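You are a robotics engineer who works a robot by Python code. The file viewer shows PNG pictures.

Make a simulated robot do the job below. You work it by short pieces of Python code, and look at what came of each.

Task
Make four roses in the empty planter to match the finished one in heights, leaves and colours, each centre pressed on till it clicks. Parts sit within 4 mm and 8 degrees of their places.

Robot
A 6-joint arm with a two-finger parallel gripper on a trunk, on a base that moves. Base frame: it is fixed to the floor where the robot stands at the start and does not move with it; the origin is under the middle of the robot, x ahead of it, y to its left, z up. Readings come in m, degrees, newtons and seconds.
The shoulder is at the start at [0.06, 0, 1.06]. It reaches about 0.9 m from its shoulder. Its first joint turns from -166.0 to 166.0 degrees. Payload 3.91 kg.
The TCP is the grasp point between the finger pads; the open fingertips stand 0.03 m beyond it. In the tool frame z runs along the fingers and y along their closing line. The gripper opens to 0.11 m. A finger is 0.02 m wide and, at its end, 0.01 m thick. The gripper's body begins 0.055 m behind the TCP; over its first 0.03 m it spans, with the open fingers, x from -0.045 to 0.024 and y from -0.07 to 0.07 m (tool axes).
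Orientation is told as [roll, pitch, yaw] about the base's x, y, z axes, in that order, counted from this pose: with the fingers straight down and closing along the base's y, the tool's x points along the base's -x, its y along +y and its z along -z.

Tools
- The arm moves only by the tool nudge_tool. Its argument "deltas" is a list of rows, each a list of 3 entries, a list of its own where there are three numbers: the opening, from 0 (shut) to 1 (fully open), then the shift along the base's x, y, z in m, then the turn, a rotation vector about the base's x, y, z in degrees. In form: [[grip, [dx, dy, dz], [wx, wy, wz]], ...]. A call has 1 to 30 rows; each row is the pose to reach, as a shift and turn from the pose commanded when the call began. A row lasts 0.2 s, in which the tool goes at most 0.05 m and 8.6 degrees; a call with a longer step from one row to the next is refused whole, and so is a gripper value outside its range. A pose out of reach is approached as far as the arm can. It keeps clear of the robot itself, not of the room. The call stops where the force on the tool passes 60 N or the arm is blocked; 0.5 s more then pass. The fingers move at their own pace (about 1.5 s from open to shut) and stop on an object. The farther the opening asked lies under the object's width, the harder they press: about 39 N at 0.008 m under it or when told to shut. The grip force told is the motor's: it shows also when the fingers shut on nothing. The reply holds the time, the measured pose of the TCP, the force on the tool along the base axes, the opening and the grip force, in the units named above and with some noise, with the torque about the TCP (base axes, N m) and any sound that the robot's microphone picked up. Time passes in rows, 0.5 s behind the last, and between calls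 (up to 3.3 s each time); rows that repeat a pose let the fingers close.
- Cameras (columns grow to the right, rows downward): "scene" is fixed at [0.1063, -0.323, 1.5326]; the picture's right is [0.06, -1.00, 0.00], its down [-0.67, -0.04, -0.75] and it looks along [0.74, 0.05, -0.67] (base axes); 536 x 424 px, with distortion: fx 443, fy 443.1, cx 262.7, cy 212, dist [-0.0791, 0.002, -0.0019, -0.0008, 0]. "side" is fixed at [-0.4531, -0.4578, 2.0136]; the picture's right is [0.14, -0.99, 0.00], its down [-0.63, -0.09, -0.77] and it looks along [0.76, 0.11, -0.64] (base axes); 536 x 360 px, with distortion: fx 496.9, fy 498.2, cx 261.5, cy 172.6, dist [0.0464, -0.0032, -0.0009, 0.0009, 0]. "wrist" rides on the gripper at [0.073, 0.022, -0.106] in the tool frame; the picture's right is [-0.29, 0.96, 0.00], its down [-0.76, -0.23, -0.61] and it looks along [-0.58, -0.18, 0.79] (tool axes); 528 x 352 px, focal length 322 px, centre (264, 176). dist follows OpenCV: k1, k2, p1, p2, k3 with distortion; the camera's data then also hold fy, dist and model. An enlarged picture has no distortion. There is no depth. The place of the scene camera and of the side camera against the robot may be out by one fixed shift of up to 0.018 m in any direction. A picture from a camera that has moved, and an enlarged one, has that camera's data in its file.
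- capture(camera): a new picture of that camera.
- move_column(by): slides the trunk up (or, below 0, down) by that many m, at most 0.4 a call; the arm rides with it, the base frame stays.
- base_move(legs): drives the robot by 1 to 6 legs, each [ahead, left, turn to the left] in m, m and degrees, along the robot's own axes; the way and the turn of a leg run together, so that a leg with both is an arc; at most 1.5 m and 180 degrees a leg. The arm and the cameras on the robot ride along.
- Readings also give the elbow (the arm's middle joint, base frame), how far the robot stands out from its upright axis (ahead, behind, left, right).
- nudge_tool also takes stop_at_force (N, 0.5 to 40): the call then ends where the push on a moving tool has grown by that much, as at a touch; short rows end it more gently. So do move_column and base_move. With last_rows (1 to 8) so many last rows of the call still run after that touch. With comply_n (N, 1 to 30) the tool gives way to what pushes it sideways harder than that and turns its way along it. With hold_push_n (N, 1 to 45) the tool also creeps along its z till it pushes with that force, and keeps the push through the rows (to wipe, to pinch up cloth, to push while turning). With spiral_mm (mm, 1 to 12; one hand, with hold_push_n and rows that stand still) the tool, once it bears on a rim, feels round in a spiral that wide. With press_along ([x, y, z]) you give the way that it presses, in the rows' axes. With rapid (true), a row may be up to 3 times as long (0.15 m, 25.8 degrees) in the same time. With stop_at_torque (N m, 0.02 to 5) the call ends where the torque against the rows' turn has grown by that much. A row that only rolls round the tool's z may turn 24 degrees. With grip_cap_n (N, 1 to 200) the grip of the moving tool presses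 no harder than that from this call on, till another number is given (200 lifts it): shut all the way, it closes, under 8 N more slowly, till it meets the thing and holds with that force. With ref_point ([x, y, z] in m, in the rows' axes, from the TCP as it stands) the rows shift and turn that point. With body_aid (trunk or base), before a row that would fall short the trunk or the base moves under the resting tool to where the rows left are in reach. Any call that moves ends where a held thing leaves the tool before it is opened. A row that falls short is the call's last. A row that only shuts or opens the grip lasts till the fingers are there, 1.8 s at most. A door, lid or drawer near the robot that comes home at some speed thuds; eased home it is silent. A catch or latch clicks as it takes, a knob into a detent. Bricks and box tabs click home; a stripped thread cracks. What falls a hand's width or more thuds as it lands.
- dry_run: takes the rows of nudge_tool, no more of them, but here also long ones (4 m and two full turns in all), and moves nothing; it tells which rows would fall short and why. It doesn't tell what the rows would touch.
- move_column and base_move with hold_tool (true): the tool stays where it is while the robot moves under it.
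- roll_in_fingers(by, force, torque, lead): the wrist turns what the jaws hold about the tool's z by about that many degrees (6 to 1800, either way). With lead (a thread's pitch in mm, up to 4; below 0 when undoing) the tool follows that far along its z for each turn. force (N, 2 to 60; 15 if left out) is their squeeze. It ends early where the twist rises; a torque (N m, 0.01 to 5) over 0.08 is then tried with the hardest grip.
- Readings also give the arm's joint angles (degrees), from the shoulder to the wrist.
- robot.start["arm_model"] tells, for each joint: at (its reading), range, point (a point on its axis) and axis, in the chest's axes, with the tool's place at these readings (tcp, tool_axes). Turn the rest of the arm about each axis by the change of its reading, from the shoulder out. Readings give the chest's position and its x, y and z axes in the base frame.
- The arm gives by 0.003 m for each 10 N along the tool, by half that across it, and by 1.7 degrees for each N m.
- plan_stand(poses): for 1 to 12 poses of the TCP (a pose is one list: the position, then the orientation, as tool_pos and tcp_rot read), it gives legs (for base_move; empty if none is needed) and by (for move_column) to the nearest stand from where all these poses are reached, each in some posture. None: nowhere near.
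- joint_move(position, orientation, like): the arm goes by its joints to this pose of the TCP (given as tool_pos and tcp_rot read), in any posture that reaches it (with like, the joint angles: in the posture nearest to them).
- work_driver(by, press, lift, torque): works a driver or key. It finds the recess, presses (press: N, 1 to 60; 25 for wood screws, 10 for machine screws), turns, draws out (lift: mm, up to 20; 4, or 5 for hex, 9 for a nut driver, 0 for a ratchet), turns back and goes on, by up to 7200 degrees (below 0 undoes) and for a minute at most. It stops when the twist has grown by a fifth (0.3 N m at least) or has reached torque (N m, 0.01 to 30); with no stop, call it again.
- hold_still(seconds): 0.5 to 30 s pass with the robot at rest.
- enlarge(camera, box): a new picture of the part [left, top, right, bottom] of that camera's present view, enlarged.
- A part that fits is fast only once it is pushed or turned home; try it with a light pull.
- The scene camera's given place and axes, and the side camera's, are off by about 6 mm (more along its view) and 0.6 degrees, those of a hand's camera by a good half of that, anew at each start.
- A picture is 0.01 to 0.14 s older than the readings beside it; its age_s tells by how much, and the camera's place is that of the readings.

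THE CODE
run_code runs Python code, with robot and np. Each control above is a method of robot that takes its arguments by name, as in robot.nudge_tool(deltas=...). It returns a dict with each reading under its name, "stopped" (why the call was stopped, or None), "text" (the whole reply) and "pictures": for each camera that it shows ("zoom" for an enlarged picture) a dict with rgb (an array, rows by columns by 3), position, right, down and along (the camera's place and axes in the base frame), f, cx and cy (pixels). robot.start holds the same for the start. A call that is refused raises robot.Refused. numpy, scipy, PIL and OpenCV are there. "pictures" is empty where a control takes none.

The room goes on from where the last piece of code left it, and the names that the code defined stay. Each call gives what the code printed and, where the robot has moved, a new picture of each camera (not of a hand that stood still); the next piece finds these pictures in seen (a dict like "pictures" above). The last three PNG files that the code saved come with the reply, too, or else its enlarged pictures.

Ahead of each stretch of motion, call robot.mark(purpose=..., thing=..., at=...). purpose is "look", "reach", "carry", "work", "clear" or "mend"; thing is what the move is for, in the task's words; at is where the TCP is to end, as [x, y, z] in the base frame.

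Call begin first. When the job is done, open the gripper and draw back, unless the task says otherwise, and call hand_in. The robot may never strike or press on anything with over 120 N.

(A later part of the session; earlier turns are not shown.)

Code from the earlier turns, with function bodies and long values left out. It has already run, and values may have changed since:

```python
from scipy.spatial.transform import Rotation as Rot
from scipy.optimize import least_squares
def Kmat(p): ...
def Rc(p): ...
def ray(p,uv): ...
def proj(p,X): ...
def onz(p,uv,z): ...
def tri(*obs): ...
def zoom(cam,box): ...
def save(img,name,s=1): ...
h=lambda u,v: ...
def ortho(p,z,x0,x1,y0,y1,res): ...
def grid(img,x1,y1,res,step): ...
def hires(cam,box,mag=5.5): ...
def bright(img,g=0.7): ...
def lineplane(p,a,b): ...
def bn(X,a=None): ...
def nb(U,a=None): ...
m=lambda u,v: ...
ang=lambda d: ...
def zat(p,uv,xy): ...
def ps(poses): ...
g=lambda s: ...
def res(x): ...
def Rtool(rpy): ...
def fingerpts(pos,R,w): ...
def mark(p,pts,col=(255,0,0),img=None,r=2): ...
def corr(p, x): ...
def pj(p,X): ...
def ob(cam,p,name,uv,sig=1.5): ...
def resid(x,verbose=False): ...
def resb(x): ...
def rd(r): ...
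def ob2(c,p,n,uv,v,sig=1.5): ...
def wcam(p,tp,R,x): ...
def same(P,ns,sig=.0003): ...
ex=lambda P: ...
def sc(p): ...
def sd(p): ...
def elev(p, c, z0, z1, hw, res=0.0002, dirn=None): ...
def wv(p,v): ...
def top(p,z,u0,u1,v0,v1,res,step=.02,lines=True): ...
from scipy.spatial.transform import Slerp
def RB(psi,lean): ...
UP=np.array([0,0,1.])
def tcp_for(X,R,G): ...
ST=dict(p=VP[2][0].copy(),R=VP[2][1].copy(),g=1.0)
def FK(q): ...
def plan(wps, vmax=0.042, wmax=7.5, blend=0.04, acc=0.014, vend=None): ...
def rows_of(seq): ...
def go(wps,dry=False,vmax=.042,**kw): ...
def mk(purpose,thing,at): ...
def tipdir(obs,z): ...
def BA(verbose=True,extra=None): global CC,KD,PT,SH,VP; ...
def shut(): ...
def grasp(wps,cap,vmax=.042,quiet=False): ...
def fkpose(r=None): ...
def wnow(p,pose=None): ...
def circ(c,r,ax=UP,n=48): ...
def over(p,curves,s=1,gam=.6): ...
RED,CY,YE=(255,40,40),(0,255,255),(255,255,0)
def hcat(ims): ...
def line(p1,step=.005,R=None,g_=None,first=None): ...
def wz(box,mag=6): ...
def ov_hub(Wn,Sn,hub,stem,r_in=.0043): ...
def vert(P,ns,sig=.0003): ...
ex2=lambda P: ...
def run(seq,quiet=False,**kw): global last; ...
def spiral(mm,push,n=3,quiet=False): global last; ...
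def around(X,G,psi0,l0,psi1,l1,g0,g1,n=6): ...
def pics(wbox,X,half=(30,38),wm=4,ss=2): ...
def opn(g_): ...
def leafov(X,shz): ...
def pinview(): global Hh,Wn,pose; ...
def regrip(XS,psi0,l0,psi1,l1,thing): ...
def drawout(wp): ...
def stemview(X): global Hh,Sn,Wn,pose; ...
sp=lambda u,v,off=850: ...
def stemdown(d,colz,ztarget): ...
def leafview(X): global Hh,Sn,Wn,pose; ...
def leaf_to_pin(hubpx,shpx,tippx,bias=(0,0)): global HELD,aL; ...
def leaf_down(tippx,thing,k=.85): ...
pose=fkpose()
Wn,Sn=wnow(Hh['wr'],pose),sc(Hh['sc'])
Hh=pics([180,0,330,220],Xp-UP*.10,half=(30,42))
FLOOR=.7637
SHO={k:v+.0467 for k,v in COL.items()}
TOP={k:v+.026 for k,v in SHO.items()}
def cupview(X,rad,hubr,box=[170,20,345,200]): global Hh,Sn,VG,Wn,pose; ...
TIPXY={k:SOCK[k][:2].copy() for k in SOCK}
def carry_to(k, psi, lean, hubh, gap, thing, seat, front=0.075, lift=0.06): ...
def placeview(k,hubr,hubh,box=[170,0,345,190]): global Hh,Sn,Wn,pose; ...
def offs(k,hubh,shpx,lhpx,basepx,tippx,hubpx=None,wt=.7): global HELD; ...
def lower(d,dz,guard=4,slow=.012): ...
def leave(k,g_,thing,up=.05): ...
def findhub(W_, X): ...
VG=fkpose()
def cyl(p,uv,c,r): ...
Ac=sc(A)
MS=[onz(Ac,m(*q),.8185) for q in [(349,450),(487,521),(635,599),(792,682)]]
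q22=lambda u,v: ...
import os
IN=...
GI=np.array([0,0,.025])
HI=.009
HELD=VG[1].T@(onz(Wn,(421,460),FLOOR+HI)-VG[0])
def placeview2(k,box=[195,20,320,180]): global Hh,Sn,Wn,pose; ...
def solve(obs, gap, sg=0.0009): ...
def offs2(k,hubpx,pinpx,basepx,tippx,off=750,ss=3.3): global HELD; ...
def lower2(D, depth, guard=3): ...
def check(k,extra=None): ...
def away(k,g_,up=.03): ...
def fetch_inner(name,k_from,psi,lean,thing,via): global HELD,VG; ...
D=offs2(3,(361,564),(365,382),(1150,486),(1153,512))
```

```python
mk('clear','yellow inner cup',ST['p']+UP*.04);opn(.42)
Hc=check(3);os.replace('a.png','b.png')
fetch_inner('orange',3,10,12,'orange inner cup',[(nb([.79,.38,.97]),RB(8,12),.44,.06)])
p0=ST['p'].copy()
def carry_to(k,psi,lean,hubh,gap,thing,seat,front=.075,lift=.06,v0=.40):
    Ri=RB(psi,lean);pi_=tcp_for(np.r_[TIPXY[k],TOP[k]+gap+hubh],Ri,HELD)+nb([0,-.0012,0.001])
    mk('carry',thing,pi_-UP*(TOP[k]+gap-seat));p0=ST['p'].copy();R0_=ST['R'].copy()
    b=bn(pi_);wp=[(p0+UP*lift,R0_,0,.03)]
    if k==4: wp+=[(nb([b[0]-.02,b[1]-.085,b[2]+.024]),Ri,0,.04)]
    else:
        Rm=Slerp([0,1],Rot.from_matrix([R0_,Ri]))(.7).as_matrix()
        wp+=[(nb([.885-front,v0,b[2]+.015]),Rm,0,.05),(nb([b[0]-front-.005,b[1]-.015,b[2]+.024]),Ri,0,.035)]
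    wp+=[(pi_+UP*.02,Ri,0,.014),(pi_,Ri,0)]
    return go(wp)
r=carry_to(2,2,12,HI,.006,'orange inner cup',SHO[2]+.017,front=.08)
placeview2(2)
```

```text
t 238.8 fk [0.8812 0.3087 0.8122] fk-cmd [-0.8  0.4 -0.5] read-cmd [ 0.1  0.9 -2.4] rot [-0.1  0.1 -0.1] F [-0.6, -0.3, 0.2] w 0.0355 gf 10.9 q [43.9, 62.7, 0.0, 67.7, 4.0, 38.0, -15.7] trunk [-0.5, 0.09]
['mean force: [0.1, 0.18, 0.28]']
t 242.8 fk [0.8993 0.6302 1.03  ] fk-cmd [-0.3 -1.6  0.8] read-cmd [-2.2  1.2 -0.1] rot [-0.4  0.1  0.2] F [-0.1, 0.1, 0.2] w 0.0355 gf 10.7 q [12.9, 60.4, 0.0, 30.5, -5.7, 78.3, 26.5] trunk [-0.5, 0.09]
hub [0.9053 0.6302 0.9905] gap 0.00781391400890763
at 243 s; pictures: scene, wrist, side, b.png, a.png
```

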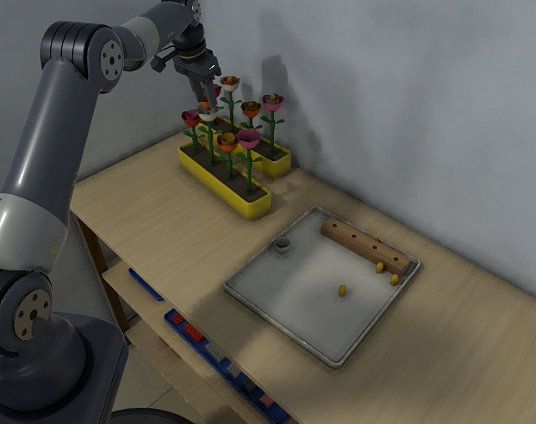

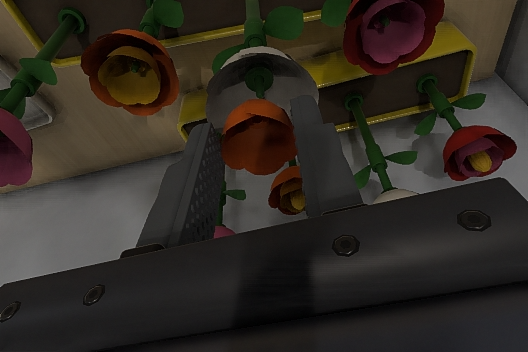

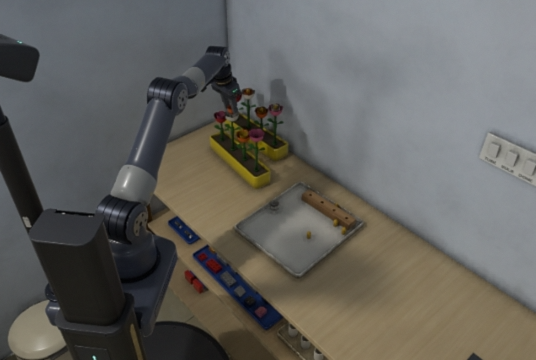

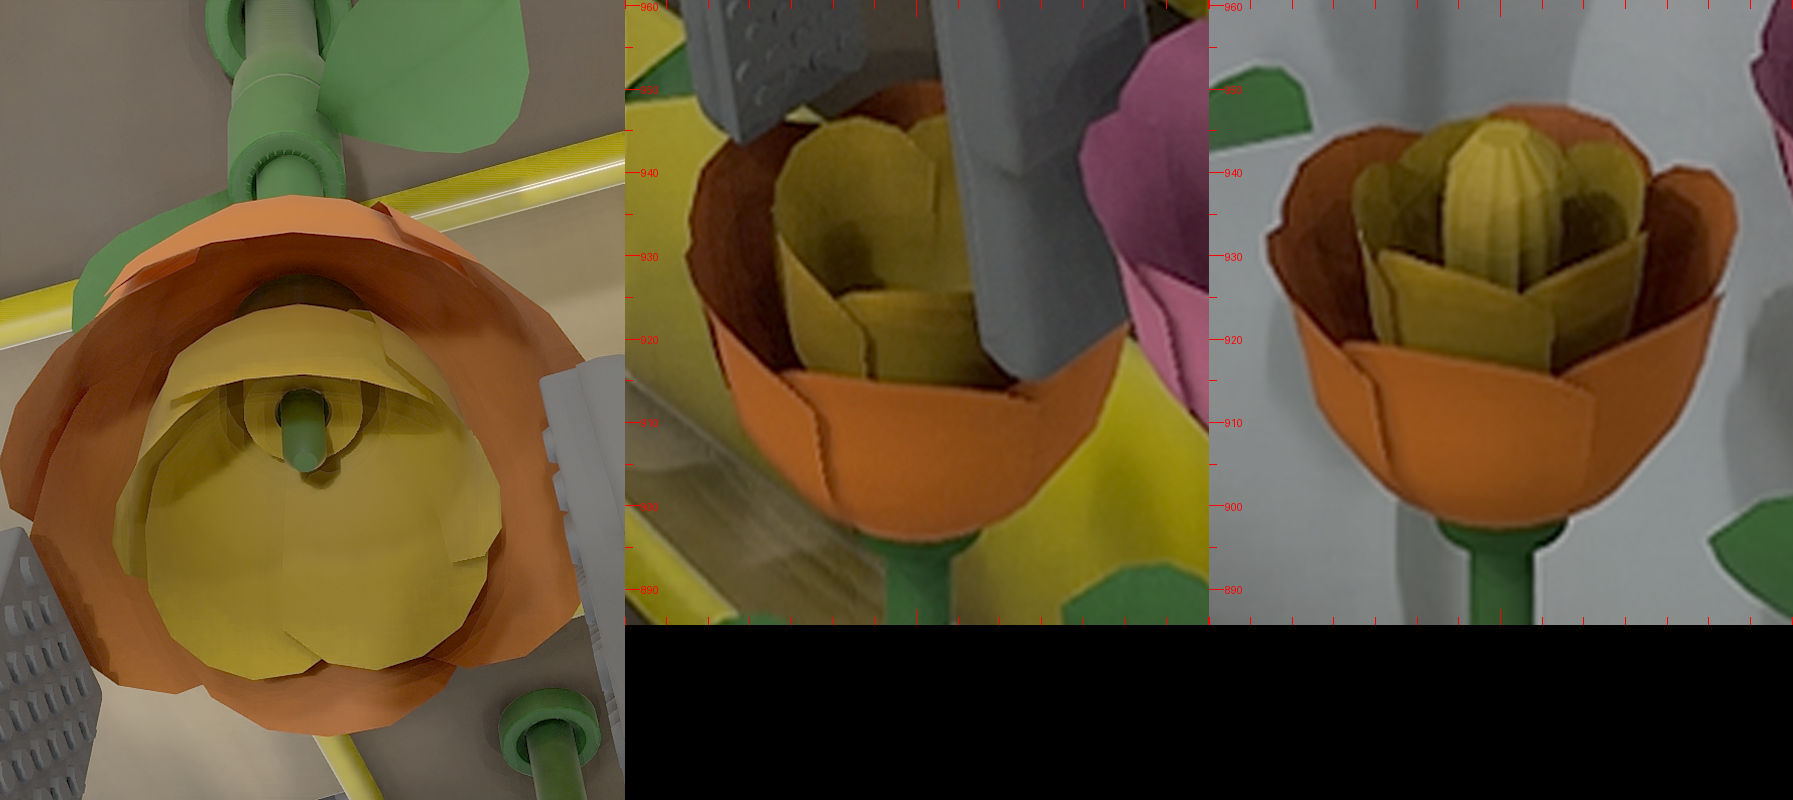

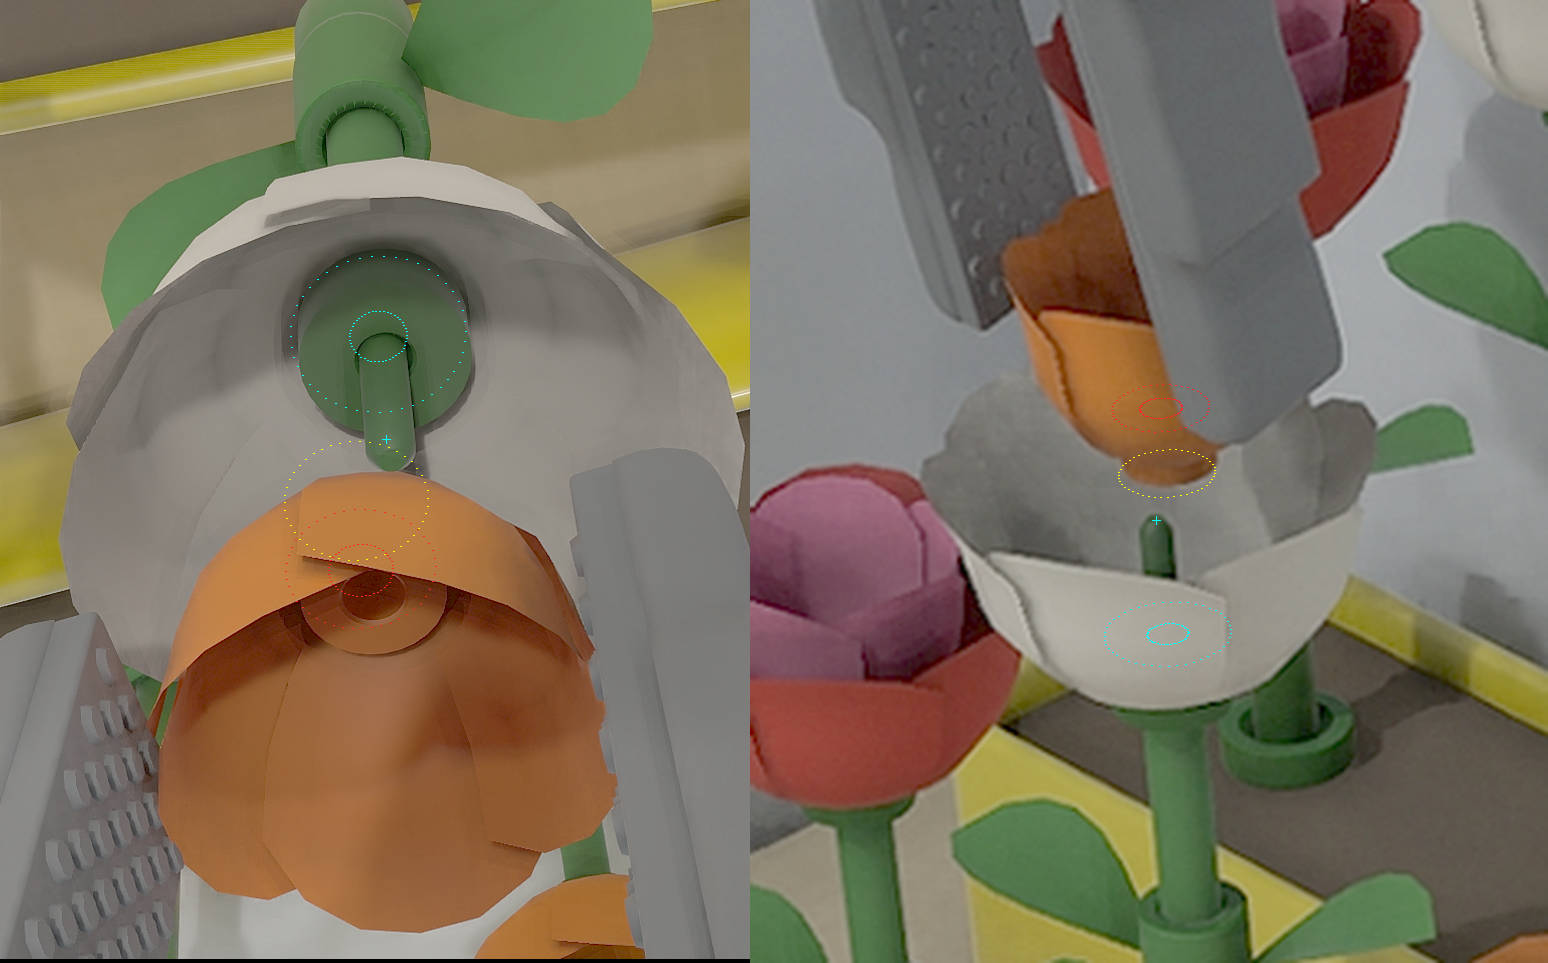

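```python
D=offs2(2,(373,595),(385,358),(1168,464),(1156,518))
r=lower2(D,.0085)
placeview2(2)
```

```text
wrist [-0.2626  2.7776 -7.8139]
scene [-1.1723  1.9454 -7.8139]
tip-base [-0.2573  2.7616 -8.1373] sd [0.3742 0.2869 0.4172] res [-0.3593  0.0491 -0.6158  0.5635  0.736 ]
STOPPED stopped in row 8: the force on the tool changed by as much as was asked; the commanded pose now lies on the row's line, as far along as the tool got
t 244.8 fk [0.9006 0.6337 1.0211] fk-cmd [ 1.3 -0.9  0. ] read-cmd [ 1.   2.  -0.7] rot [-0.3  0.   0.2] F [0.1, 0.8, -0.5] w 0.035 gf 10.2 q [12.7, 61.3, 0.0, 30.3, -5.7, 77.6, 26.8] trunk [-0.5, 0.09]
base below tip 0.0007239450168228315
hub [0.9093 0.634  0.9817] gap -0.0010476608737227666
at 245 s; pictures: scene, wrist, side, a.png
```

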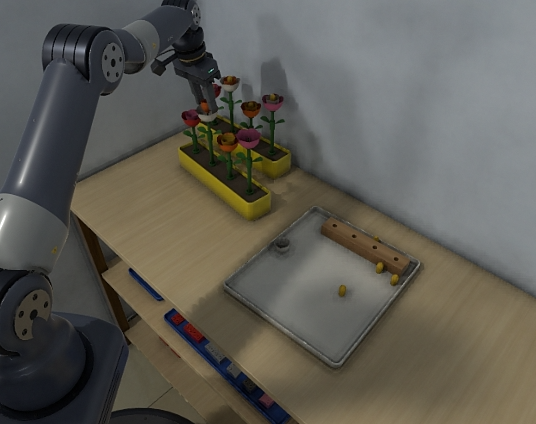

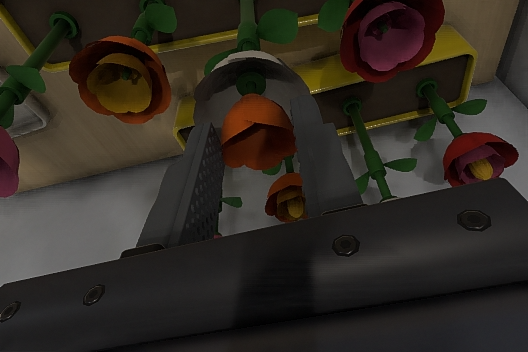

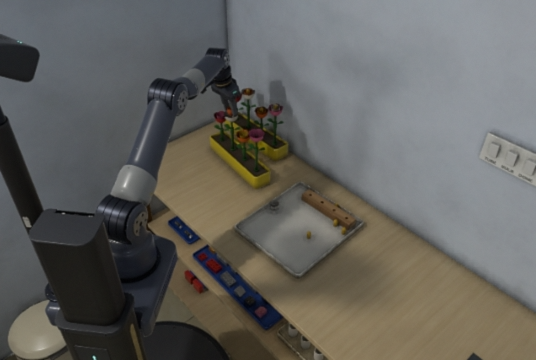

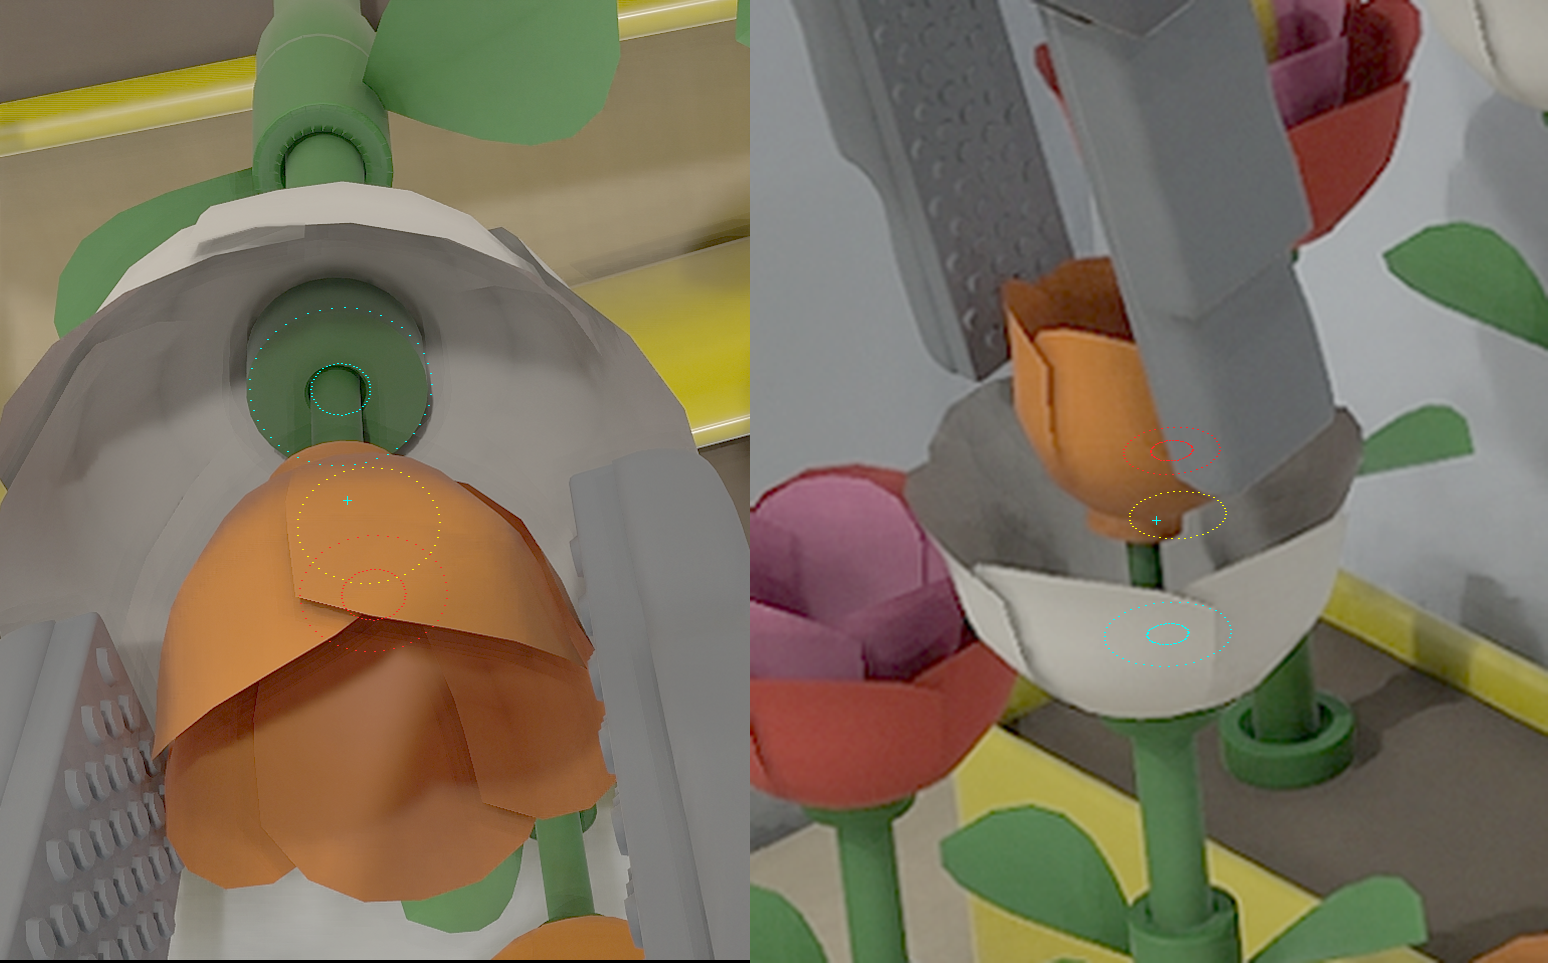

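```python
bef=[(298,555),(365,567),(150,728),(492,841),(297,889),(541,853),(594,657)];aft=[(296,597),(366,615),(154,756),(483,801),(294,867),(534,817),(594,668)]
hub=pose[0]+pose[1]@HELD;B0=hub-UP*HI
P3=np.array([onz(Wn,q,B0[2]+.0245) for q in bef]);print('radii',np.linalg.norm((P3-B0)[:,:2],axis=1))
ctr=B0+UP*.025
q33=lambda u,v:g(3.3)(u-750,v)
def f(x):
    R_=Rot.from_rotvec(x[3:]).as_matrix();Q=(P3-ctr)@R_.T+ctr+x[:3]
    return np.r_[((proj(Wn,Q)-aft)/3).ravel(),x[:3]/.0007]
s=least_squares(f,np.zeros(6),x_scale=[1e-3]*3+[.02]*3);Rc_=Rot.from_rotvec(s.x[3:]).as_matrix();print(s.x[:3]*1000,np.degrees(bn(s.x[3:])),s.fun[:14]*3)
B1=ctr+s.x[:3]+Rc_@(B0-ctr);ax1=Rc_@UP;print('base',bn(B1),'axis',bn(ax1))
Tt=onz(Wn,(336,390),TOP[2]-.016)+UP*.016;print('tip',bn(Tt),'tip-base',bn(Tt-B1)*1000,'along axis',(Tt-B1)@ax1)
H8={'wr':wz([225,65,285,135]),'sc':hires('scene',[196,98,222,124],mag=6)}
cv=[(circ(B1,.006,ax1),YE),(circ(B1,.0026,ax1),YE),(Tt,CY)]
save(hcat([over(wnow(H8['wr'],pose),cv,2,.5),over(sc(H8['sc']),cv,5.4,.5)]),'a.png')
```

```text
radii [0.0174 0.0152 0.0176 0.0159 0.0195 0.0197 0.0168]
[ 0.2245 -0.4642  0.2708] [-1.7776 13.5875  0.4286] [ 3.0728  8.827   0.3854 -5.0411 -4.4628 -2.8897  3.1492  9.6911  0.6422 -4.0002 -0.5178 -1.3722 -2.1821 -5.9975]
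base [0.904  0.6331 0.9736] axis [0.2348 0.0316 0.9715]
tip [0.9054 0.6329 0.9737] tip-base [ 1.4062 -0.1529  0.0653] along axis 0.00038872442503194374
at 245 s; pictures: a.png
```

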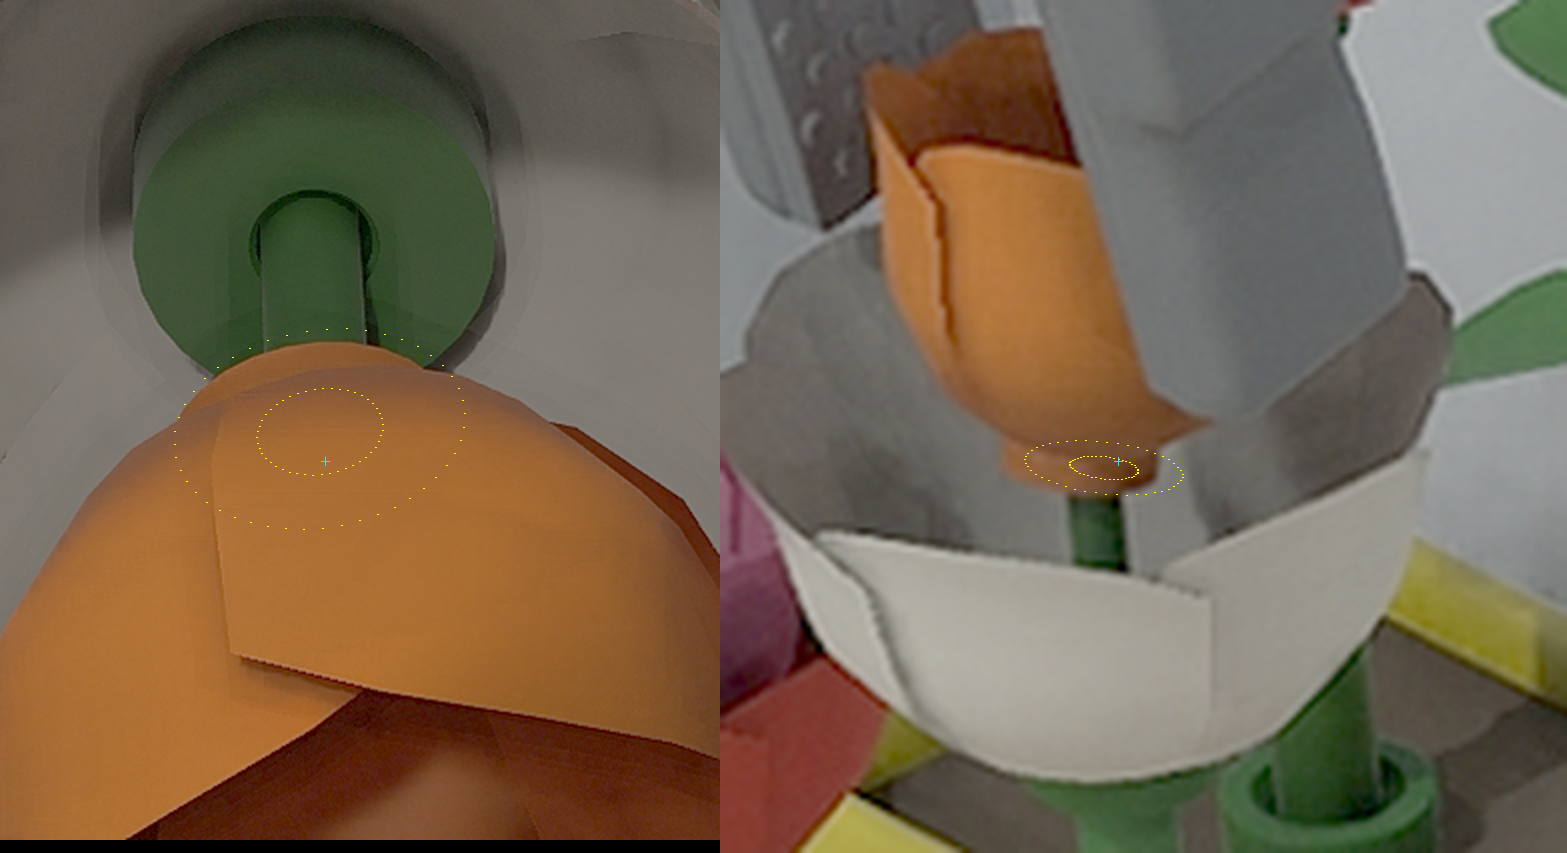

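```python
Bt=pose[1].T@(B1-pose[0]);Bc=ST['p']+ST['R']@Bt
HELD=pose[1].T@(B1+ax1*HI-pose[0])
tgt=Bc+nb([.0036,-.0002,0])+UP*.0028
seq=[(ST['p']+UP*.002,ST['R'].copy(),0),(ST['p']+UP*.004,ST['R'].copy(),0)]
for k in(.15,.45,.8,1):
    R_=RB(2,12+13.3*k);seq.append((tcp_for(Bc+UP*.005+(tgt-Bc)*[k,k,0],R_,Bt),R_,0))
seq+=[(tcp_for(tgt+UP*z,R_,Bt),R_,0) for z in(.001,0)]
mk('mend','orange inner cup',seq[-1][0]-UP*.008)
r=run(seq,stop_at_force=4)
def closeview(k,box=[222,55,292,150]):
    global Hh,pose,Wn,Sn
    Hh=pics(box,np.r_[TIPXY[k],TOP[k]+.008],half=(14,14),wm=6);pose=fkpose();Wn,Sn=wnow(Hh['wr'],pose),sc(Hh['sc'])
    hub=pose[0]+pose[1]@HELD;print('hub',bn(hub),'gap',hub[2]-HI-TOP[k]);t_=np.r_[TIPXY[k],TOP[k]]
    cv=[(circ(hub-UP*HI,.006),YE),(t_,CY)]
    save(hcat([over(Wn,cv,1.6,.45),over(Sn,cv,5.4,.5)]),'a.png')
closeview(2)
```

```text
t 246.7 fk [0.893  0.6336 1.023 ] fk-cmd [ 1.  -0.5  1.1] read-cmd [-0.6  3.  -0.2] rot [-0.3  0.2 -0.3] F [-0.6, -0.1, -0.1] w 0.035 gf 10.7 q [10.4, 52.6, 0.0, 48.9, -14.6, 57.0, 34.5] trunk [-0.5, 0.09]
hub [0.9072 0.6334 0.9865] gap 0.0038116512130323965
at 247 s; pictures: scene, wrist, side, a.png
```

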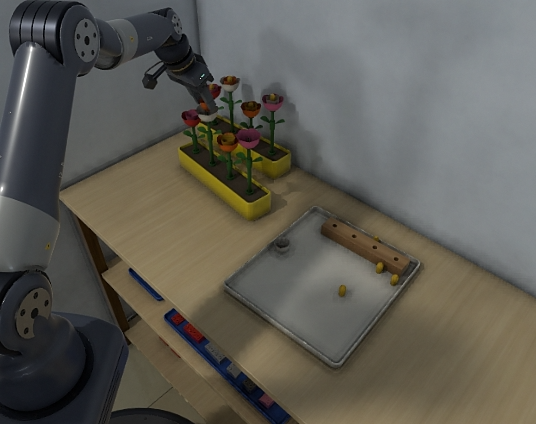

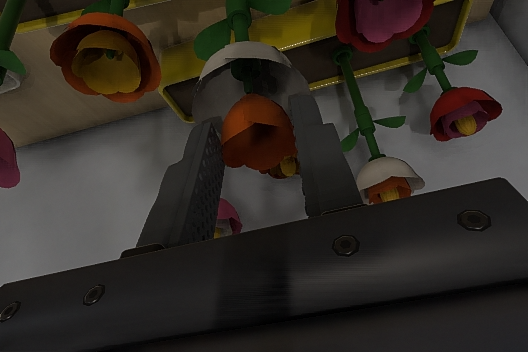

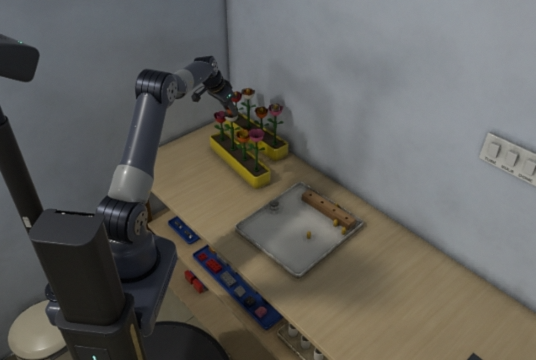

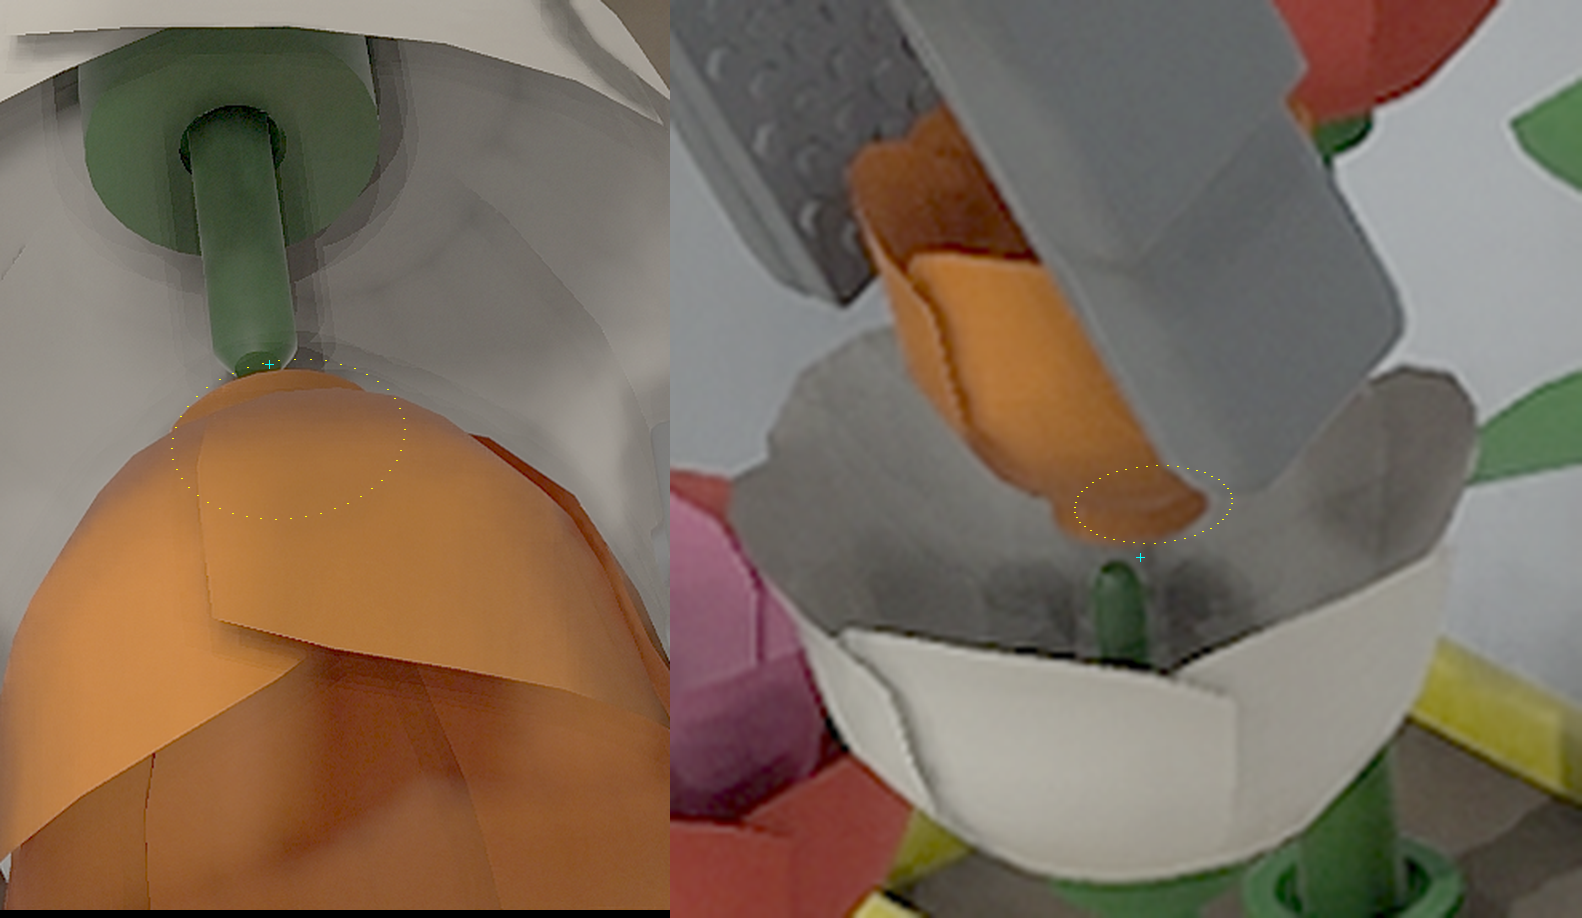

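```python
import inspect
hub=pose[0]+pose[1]@HELD;zb=hub[2]-HI;print(zb-TOP[2])
B=onz(Wn,g(1.6)(288,450),zb);Tt=onz(Wn,g(1.6)(258,366),TOP[2]);print('wrist',bn(Tt-B)*1000, bn(B),bn(Tt))
B2=onz(Sn,g(5.4)(1131-670,508),zb);T2=onz(Sn,g(5.4)(1118-670,566),TOP[2]);print('scene',bn(T2-B2)*1000,bn(B2),bn(T2))
D=solve([(Wn,B,Tt,.0003),(Sn,B2,T2,.0004)],zb-TOP[2])
closeview(2)
```

```text
0.0038116512130323965
wrist [-2.4065 -0.5236 -3.8117] [0.9078 0.6332 0.9775] [0.9054 0.6327 0.9737]
scene [-2.2566 -0.6304 -3.8117] [0.9056 0.6341 0.9775] [0.9033 0.6335 0.9737]
tip-base [-2.2529 -0.5528 -3.8961] sd [0.4048 0.3145 0.3843] res [-0.0939  0.003   0.1378 -0.1109 -0.1085]
hub [0.9072 0.6334 0.9865] gap 0.0038116512130323965
at 247 s; pictures: a.png
```

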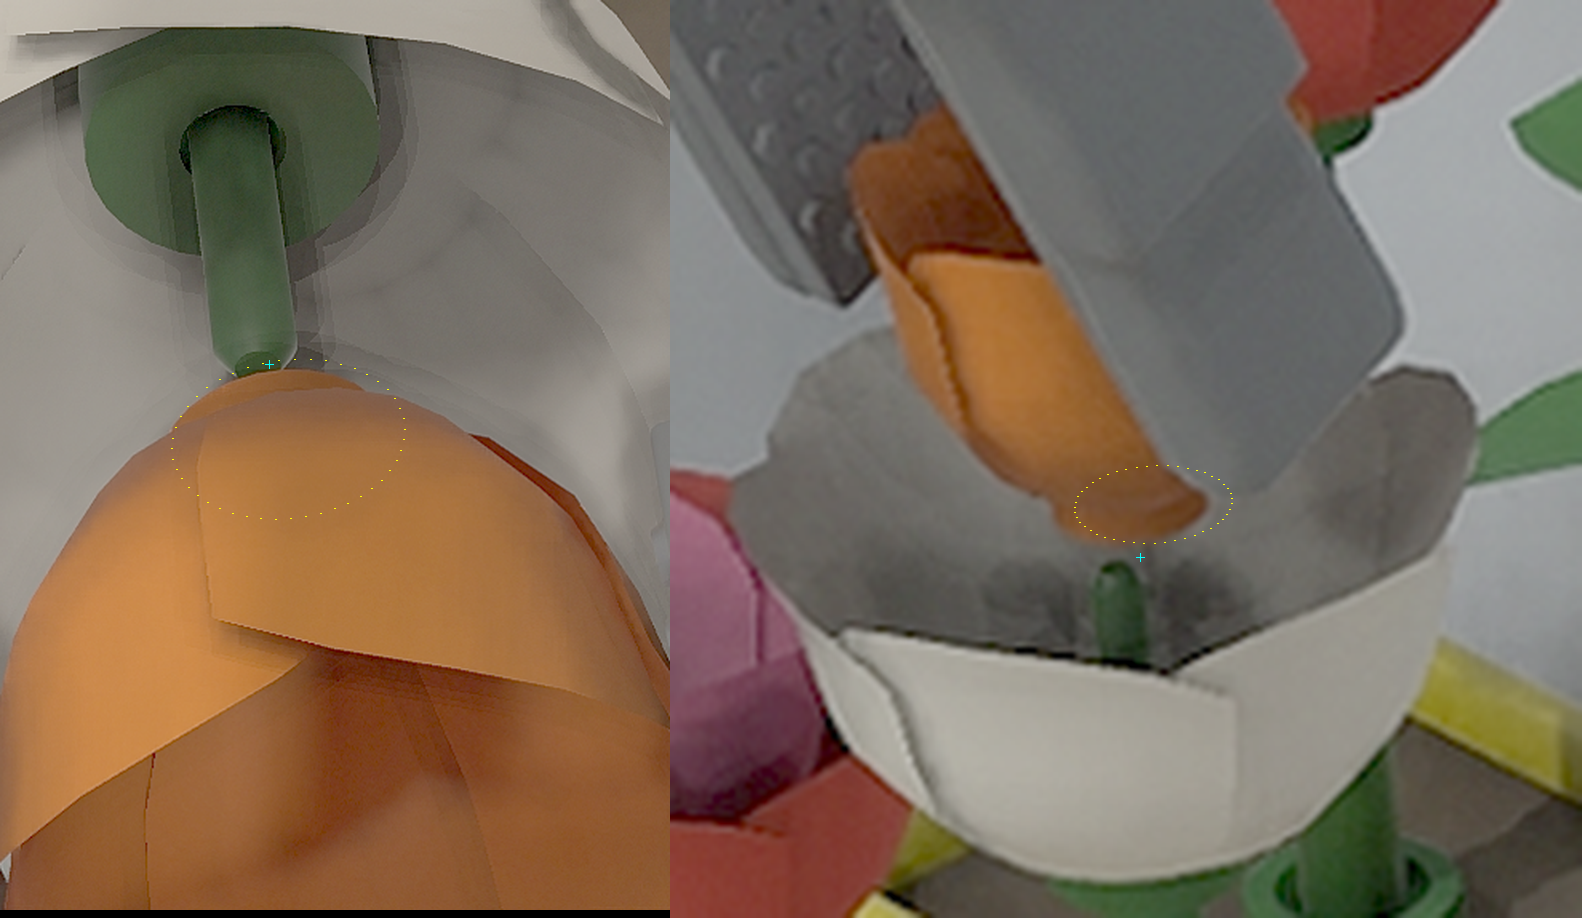

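```python
p1=ST['p']+np.r_[D[:2],0]-UP*.0022
mk('mend','orange inner cup',p1-UP*.007)
r=run([(ST['p']+np.r_[D[:2],0]*.6-UP*.0004,ST['R'],0),(ST['p']+np.r_[D[:2],0]-UP*.0012,ST['R'],0),(p1,ST['R'],0)],stop_at_force=3)
closeview(2)
```

```text
t 247.8 fk [0.8895 0.633  1.0191] fk-cmd [-0.2 -0.6 -0.6] read-cmd [-1.1  1.3 -0.7] rot [-0.2  0.3 -0.3] F [-0.5, -0.6, -0.4] w 0.035 gf 10.6 q [10.3, 52.3, 0.0, 50.1, -14.7, 56.3, 34.8] trunk [-0.5, 0.09]
hub [0.9036 0.6328 0.9826] gap -0.00012708589430676653
at 248 s; pictures: scene, wrist, side, a.png
```

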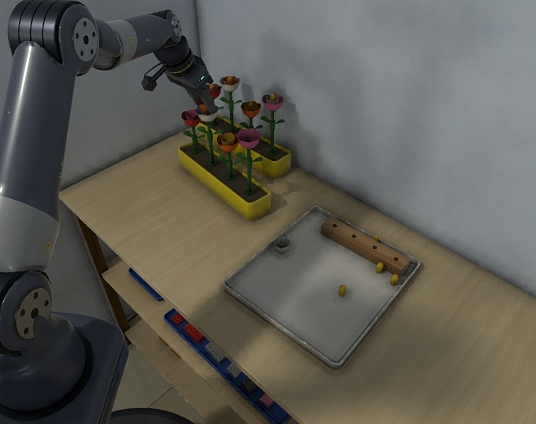

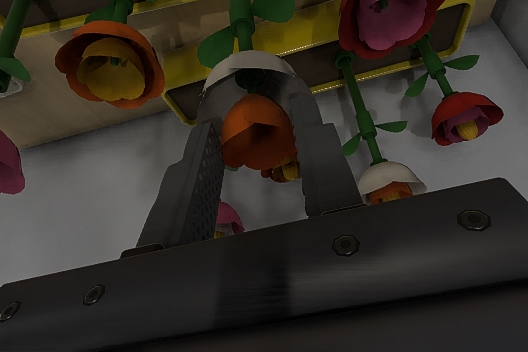

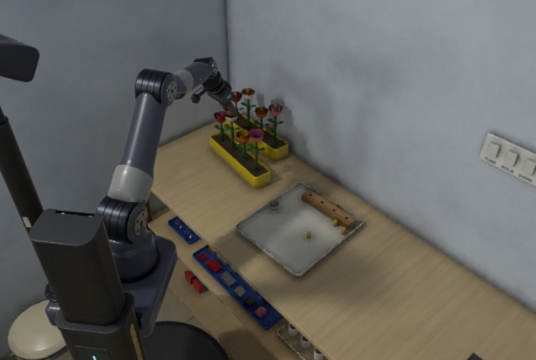

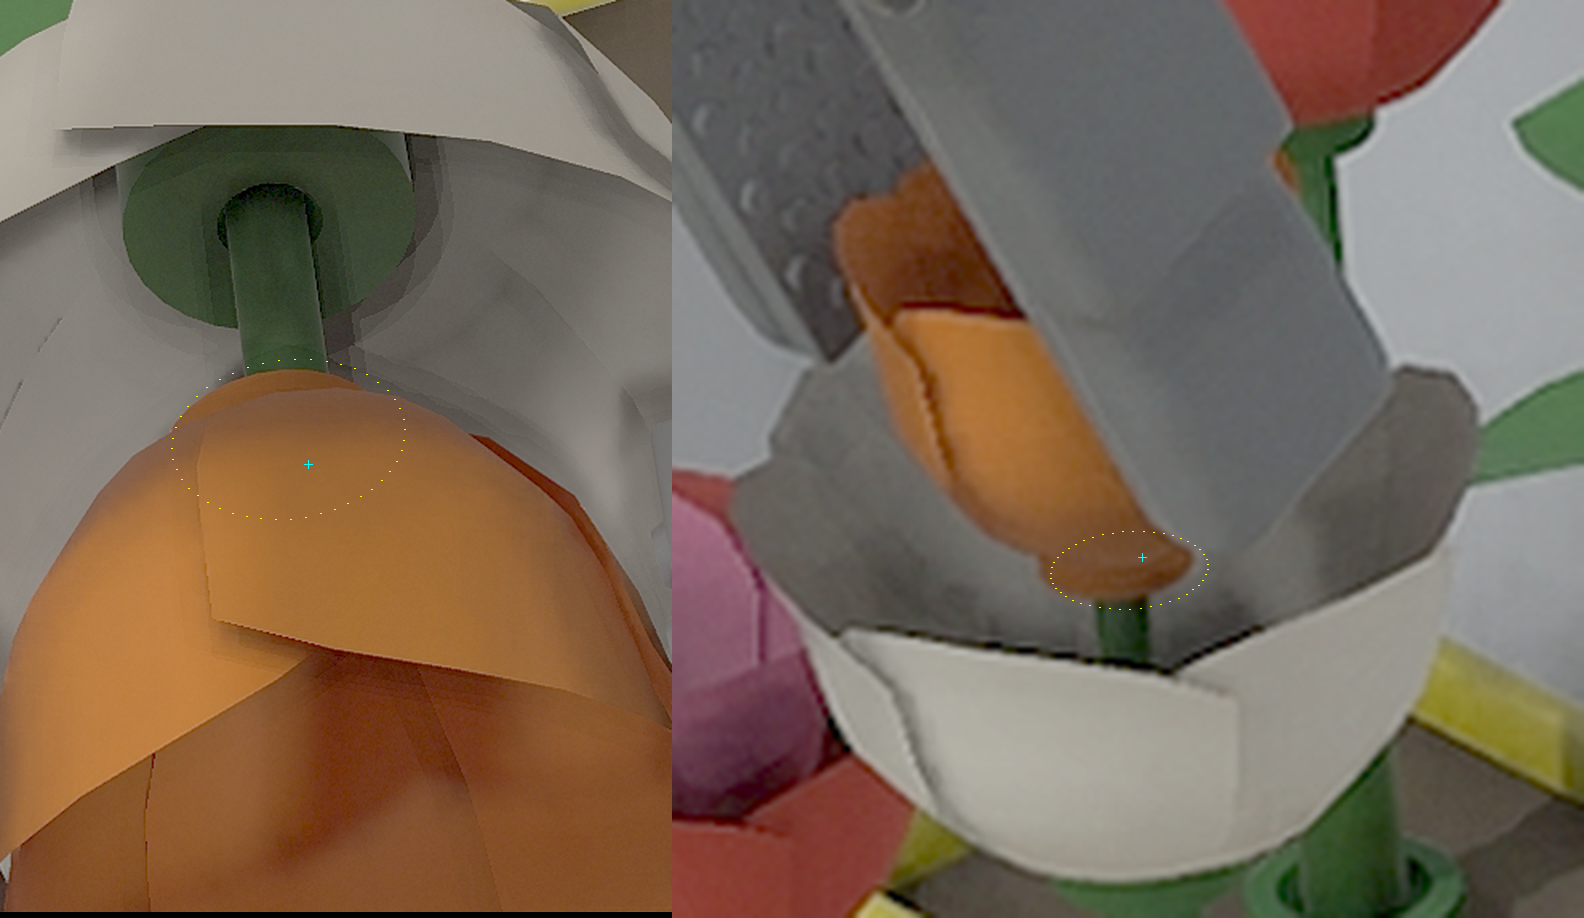

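```python
hub=pose[0]+pose[1]@HELD;zb=hub[2]-HI
B=onz(Wn,g(1.6)(288,450),zb);Tt=onz(Wn,g(1.6)(296,466),TOP[2]);print('wrist',bn(Tt-B)*1000, bn(B),bn(Tt))
B2=onz(Sn,g(5.4)(1115-672,562),zb);T2=onz(Sn,g(5.4)(1119-672,566),TOP[2]);print('scene',bn(T2-B2)*1000,bn(B2),bn(T2))
D=solve([(Wn,B,Tt,.0003),(Sn,B2,T2,.0004)],zb-TOP[2])
```

```text
wrist [1.1847 0.09   0.1271] [0.9041 0.6326 0.9736] [0.9053 0.6327 0.9737]
scene [-0.3249 -0.8742  0.1271] [0.9036 0.6344 0.9736] [0.9033 0.6336 0.9737]
tip-base [ 0.8239  0.098  -0.0288] sd [0.4076 0.3159 0.3825] res [-0.1732  0.1862 -1.1725  0.7988  1.4336]
at 248 s; pictures: none, as the robot has not moved
```

```python
p0=ST['p'].copy();z0=fkpose()[0][2]
r=run([(p0-UP*z,ST['R'],0) for z in (.001,.002,.003,.0043,.0056)],stop_at_force=3);print('down',z0-fkpose()[0][2])
closeview(2)
```

```text
t 249.1 fk [0.8916 0.6332 1.0141] fk-cmd [ 1.8 -0.3  0. ] read-cmd [ 0.4  2.1 -0.5] rot [-0.2  0.1 -0.3] F [1.1, 0.0, 0.0] w 0.035 gf 10.7 q [10.4, 52.8, 0.0, 50.1, -14.7, 55.6, 34.9] trunk [-0.5, 0.09]
down 0.0049593755627632685
hub [0.9057 0.6331 0.9776] gap -0.005054562956754993
at 249 s; pictures: scene, wrist, side, a.png
```

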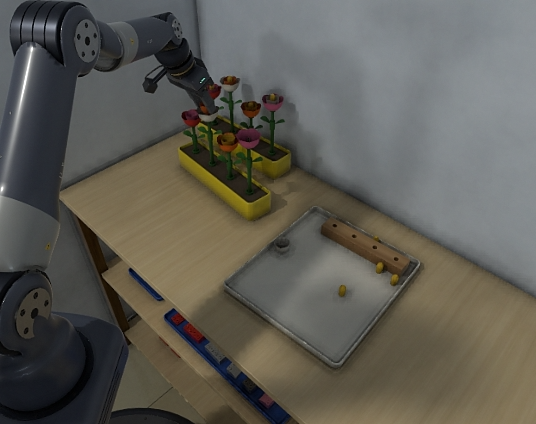

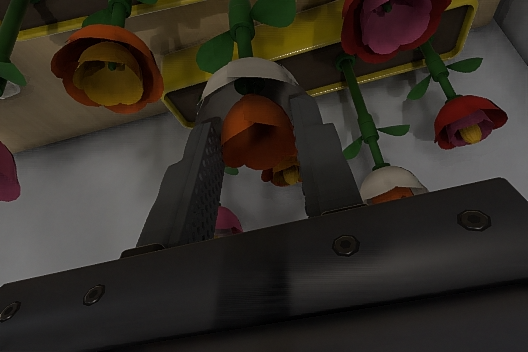

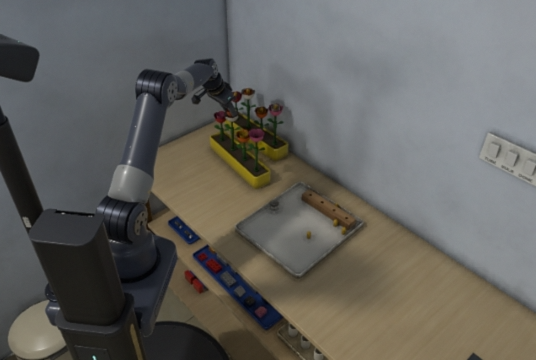

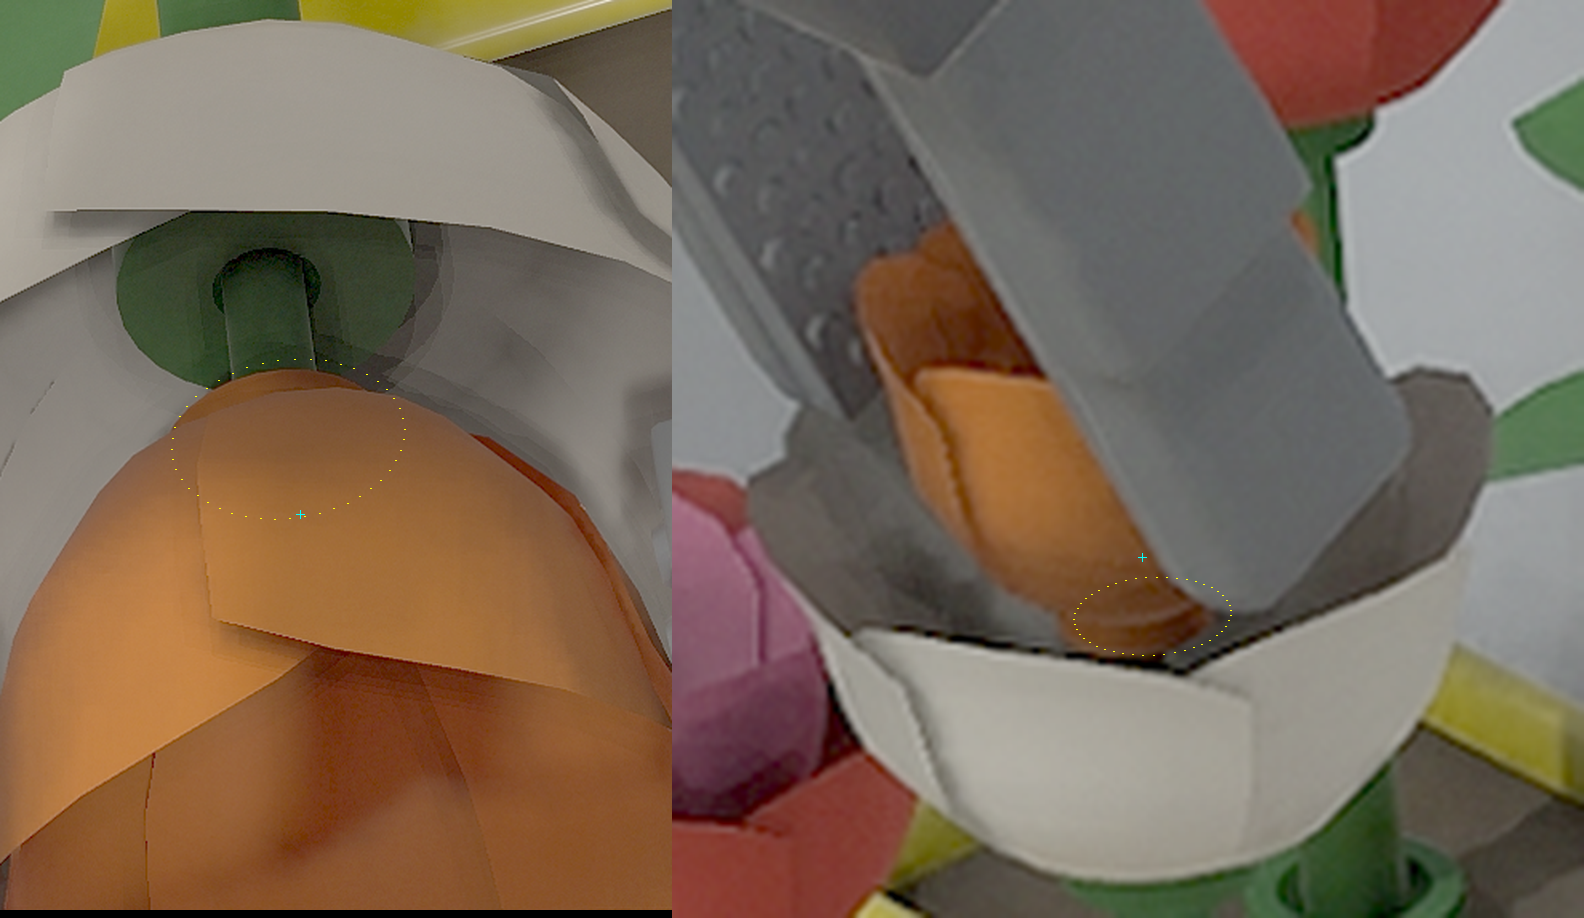

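```python
mk('clear','orange inner cup',ST['p']+UP*.03)
r=opn(.42);print(r['text'][-400:]);Hc=check(2)
```

```text
0.4, 52.8, 0.0, 50.2, -14.8, 55.7, 34.9]
elbow: [0.7022, 0.0068, 1.3029]
joints allow a turn about the tool's z of: [130.0, -200.0]
trunk travel left (down, up): [-0.5, 0.09]
robot x, y, heading: [0.3762, 0.0534, 0.2]
stands out: [0.748, 0.296, 0.296, 0.296]
chest position: [0.3784, 0.0558, 1.0604]
chest axes: [[1.0, 0.0042, -0.0012], [-0.0042, 1.0, -0.0002], [0.0012, 0.0002, 1.0]]
stops so far: 1
at 250 s; pictures: scene, wrist, side, a.png
```

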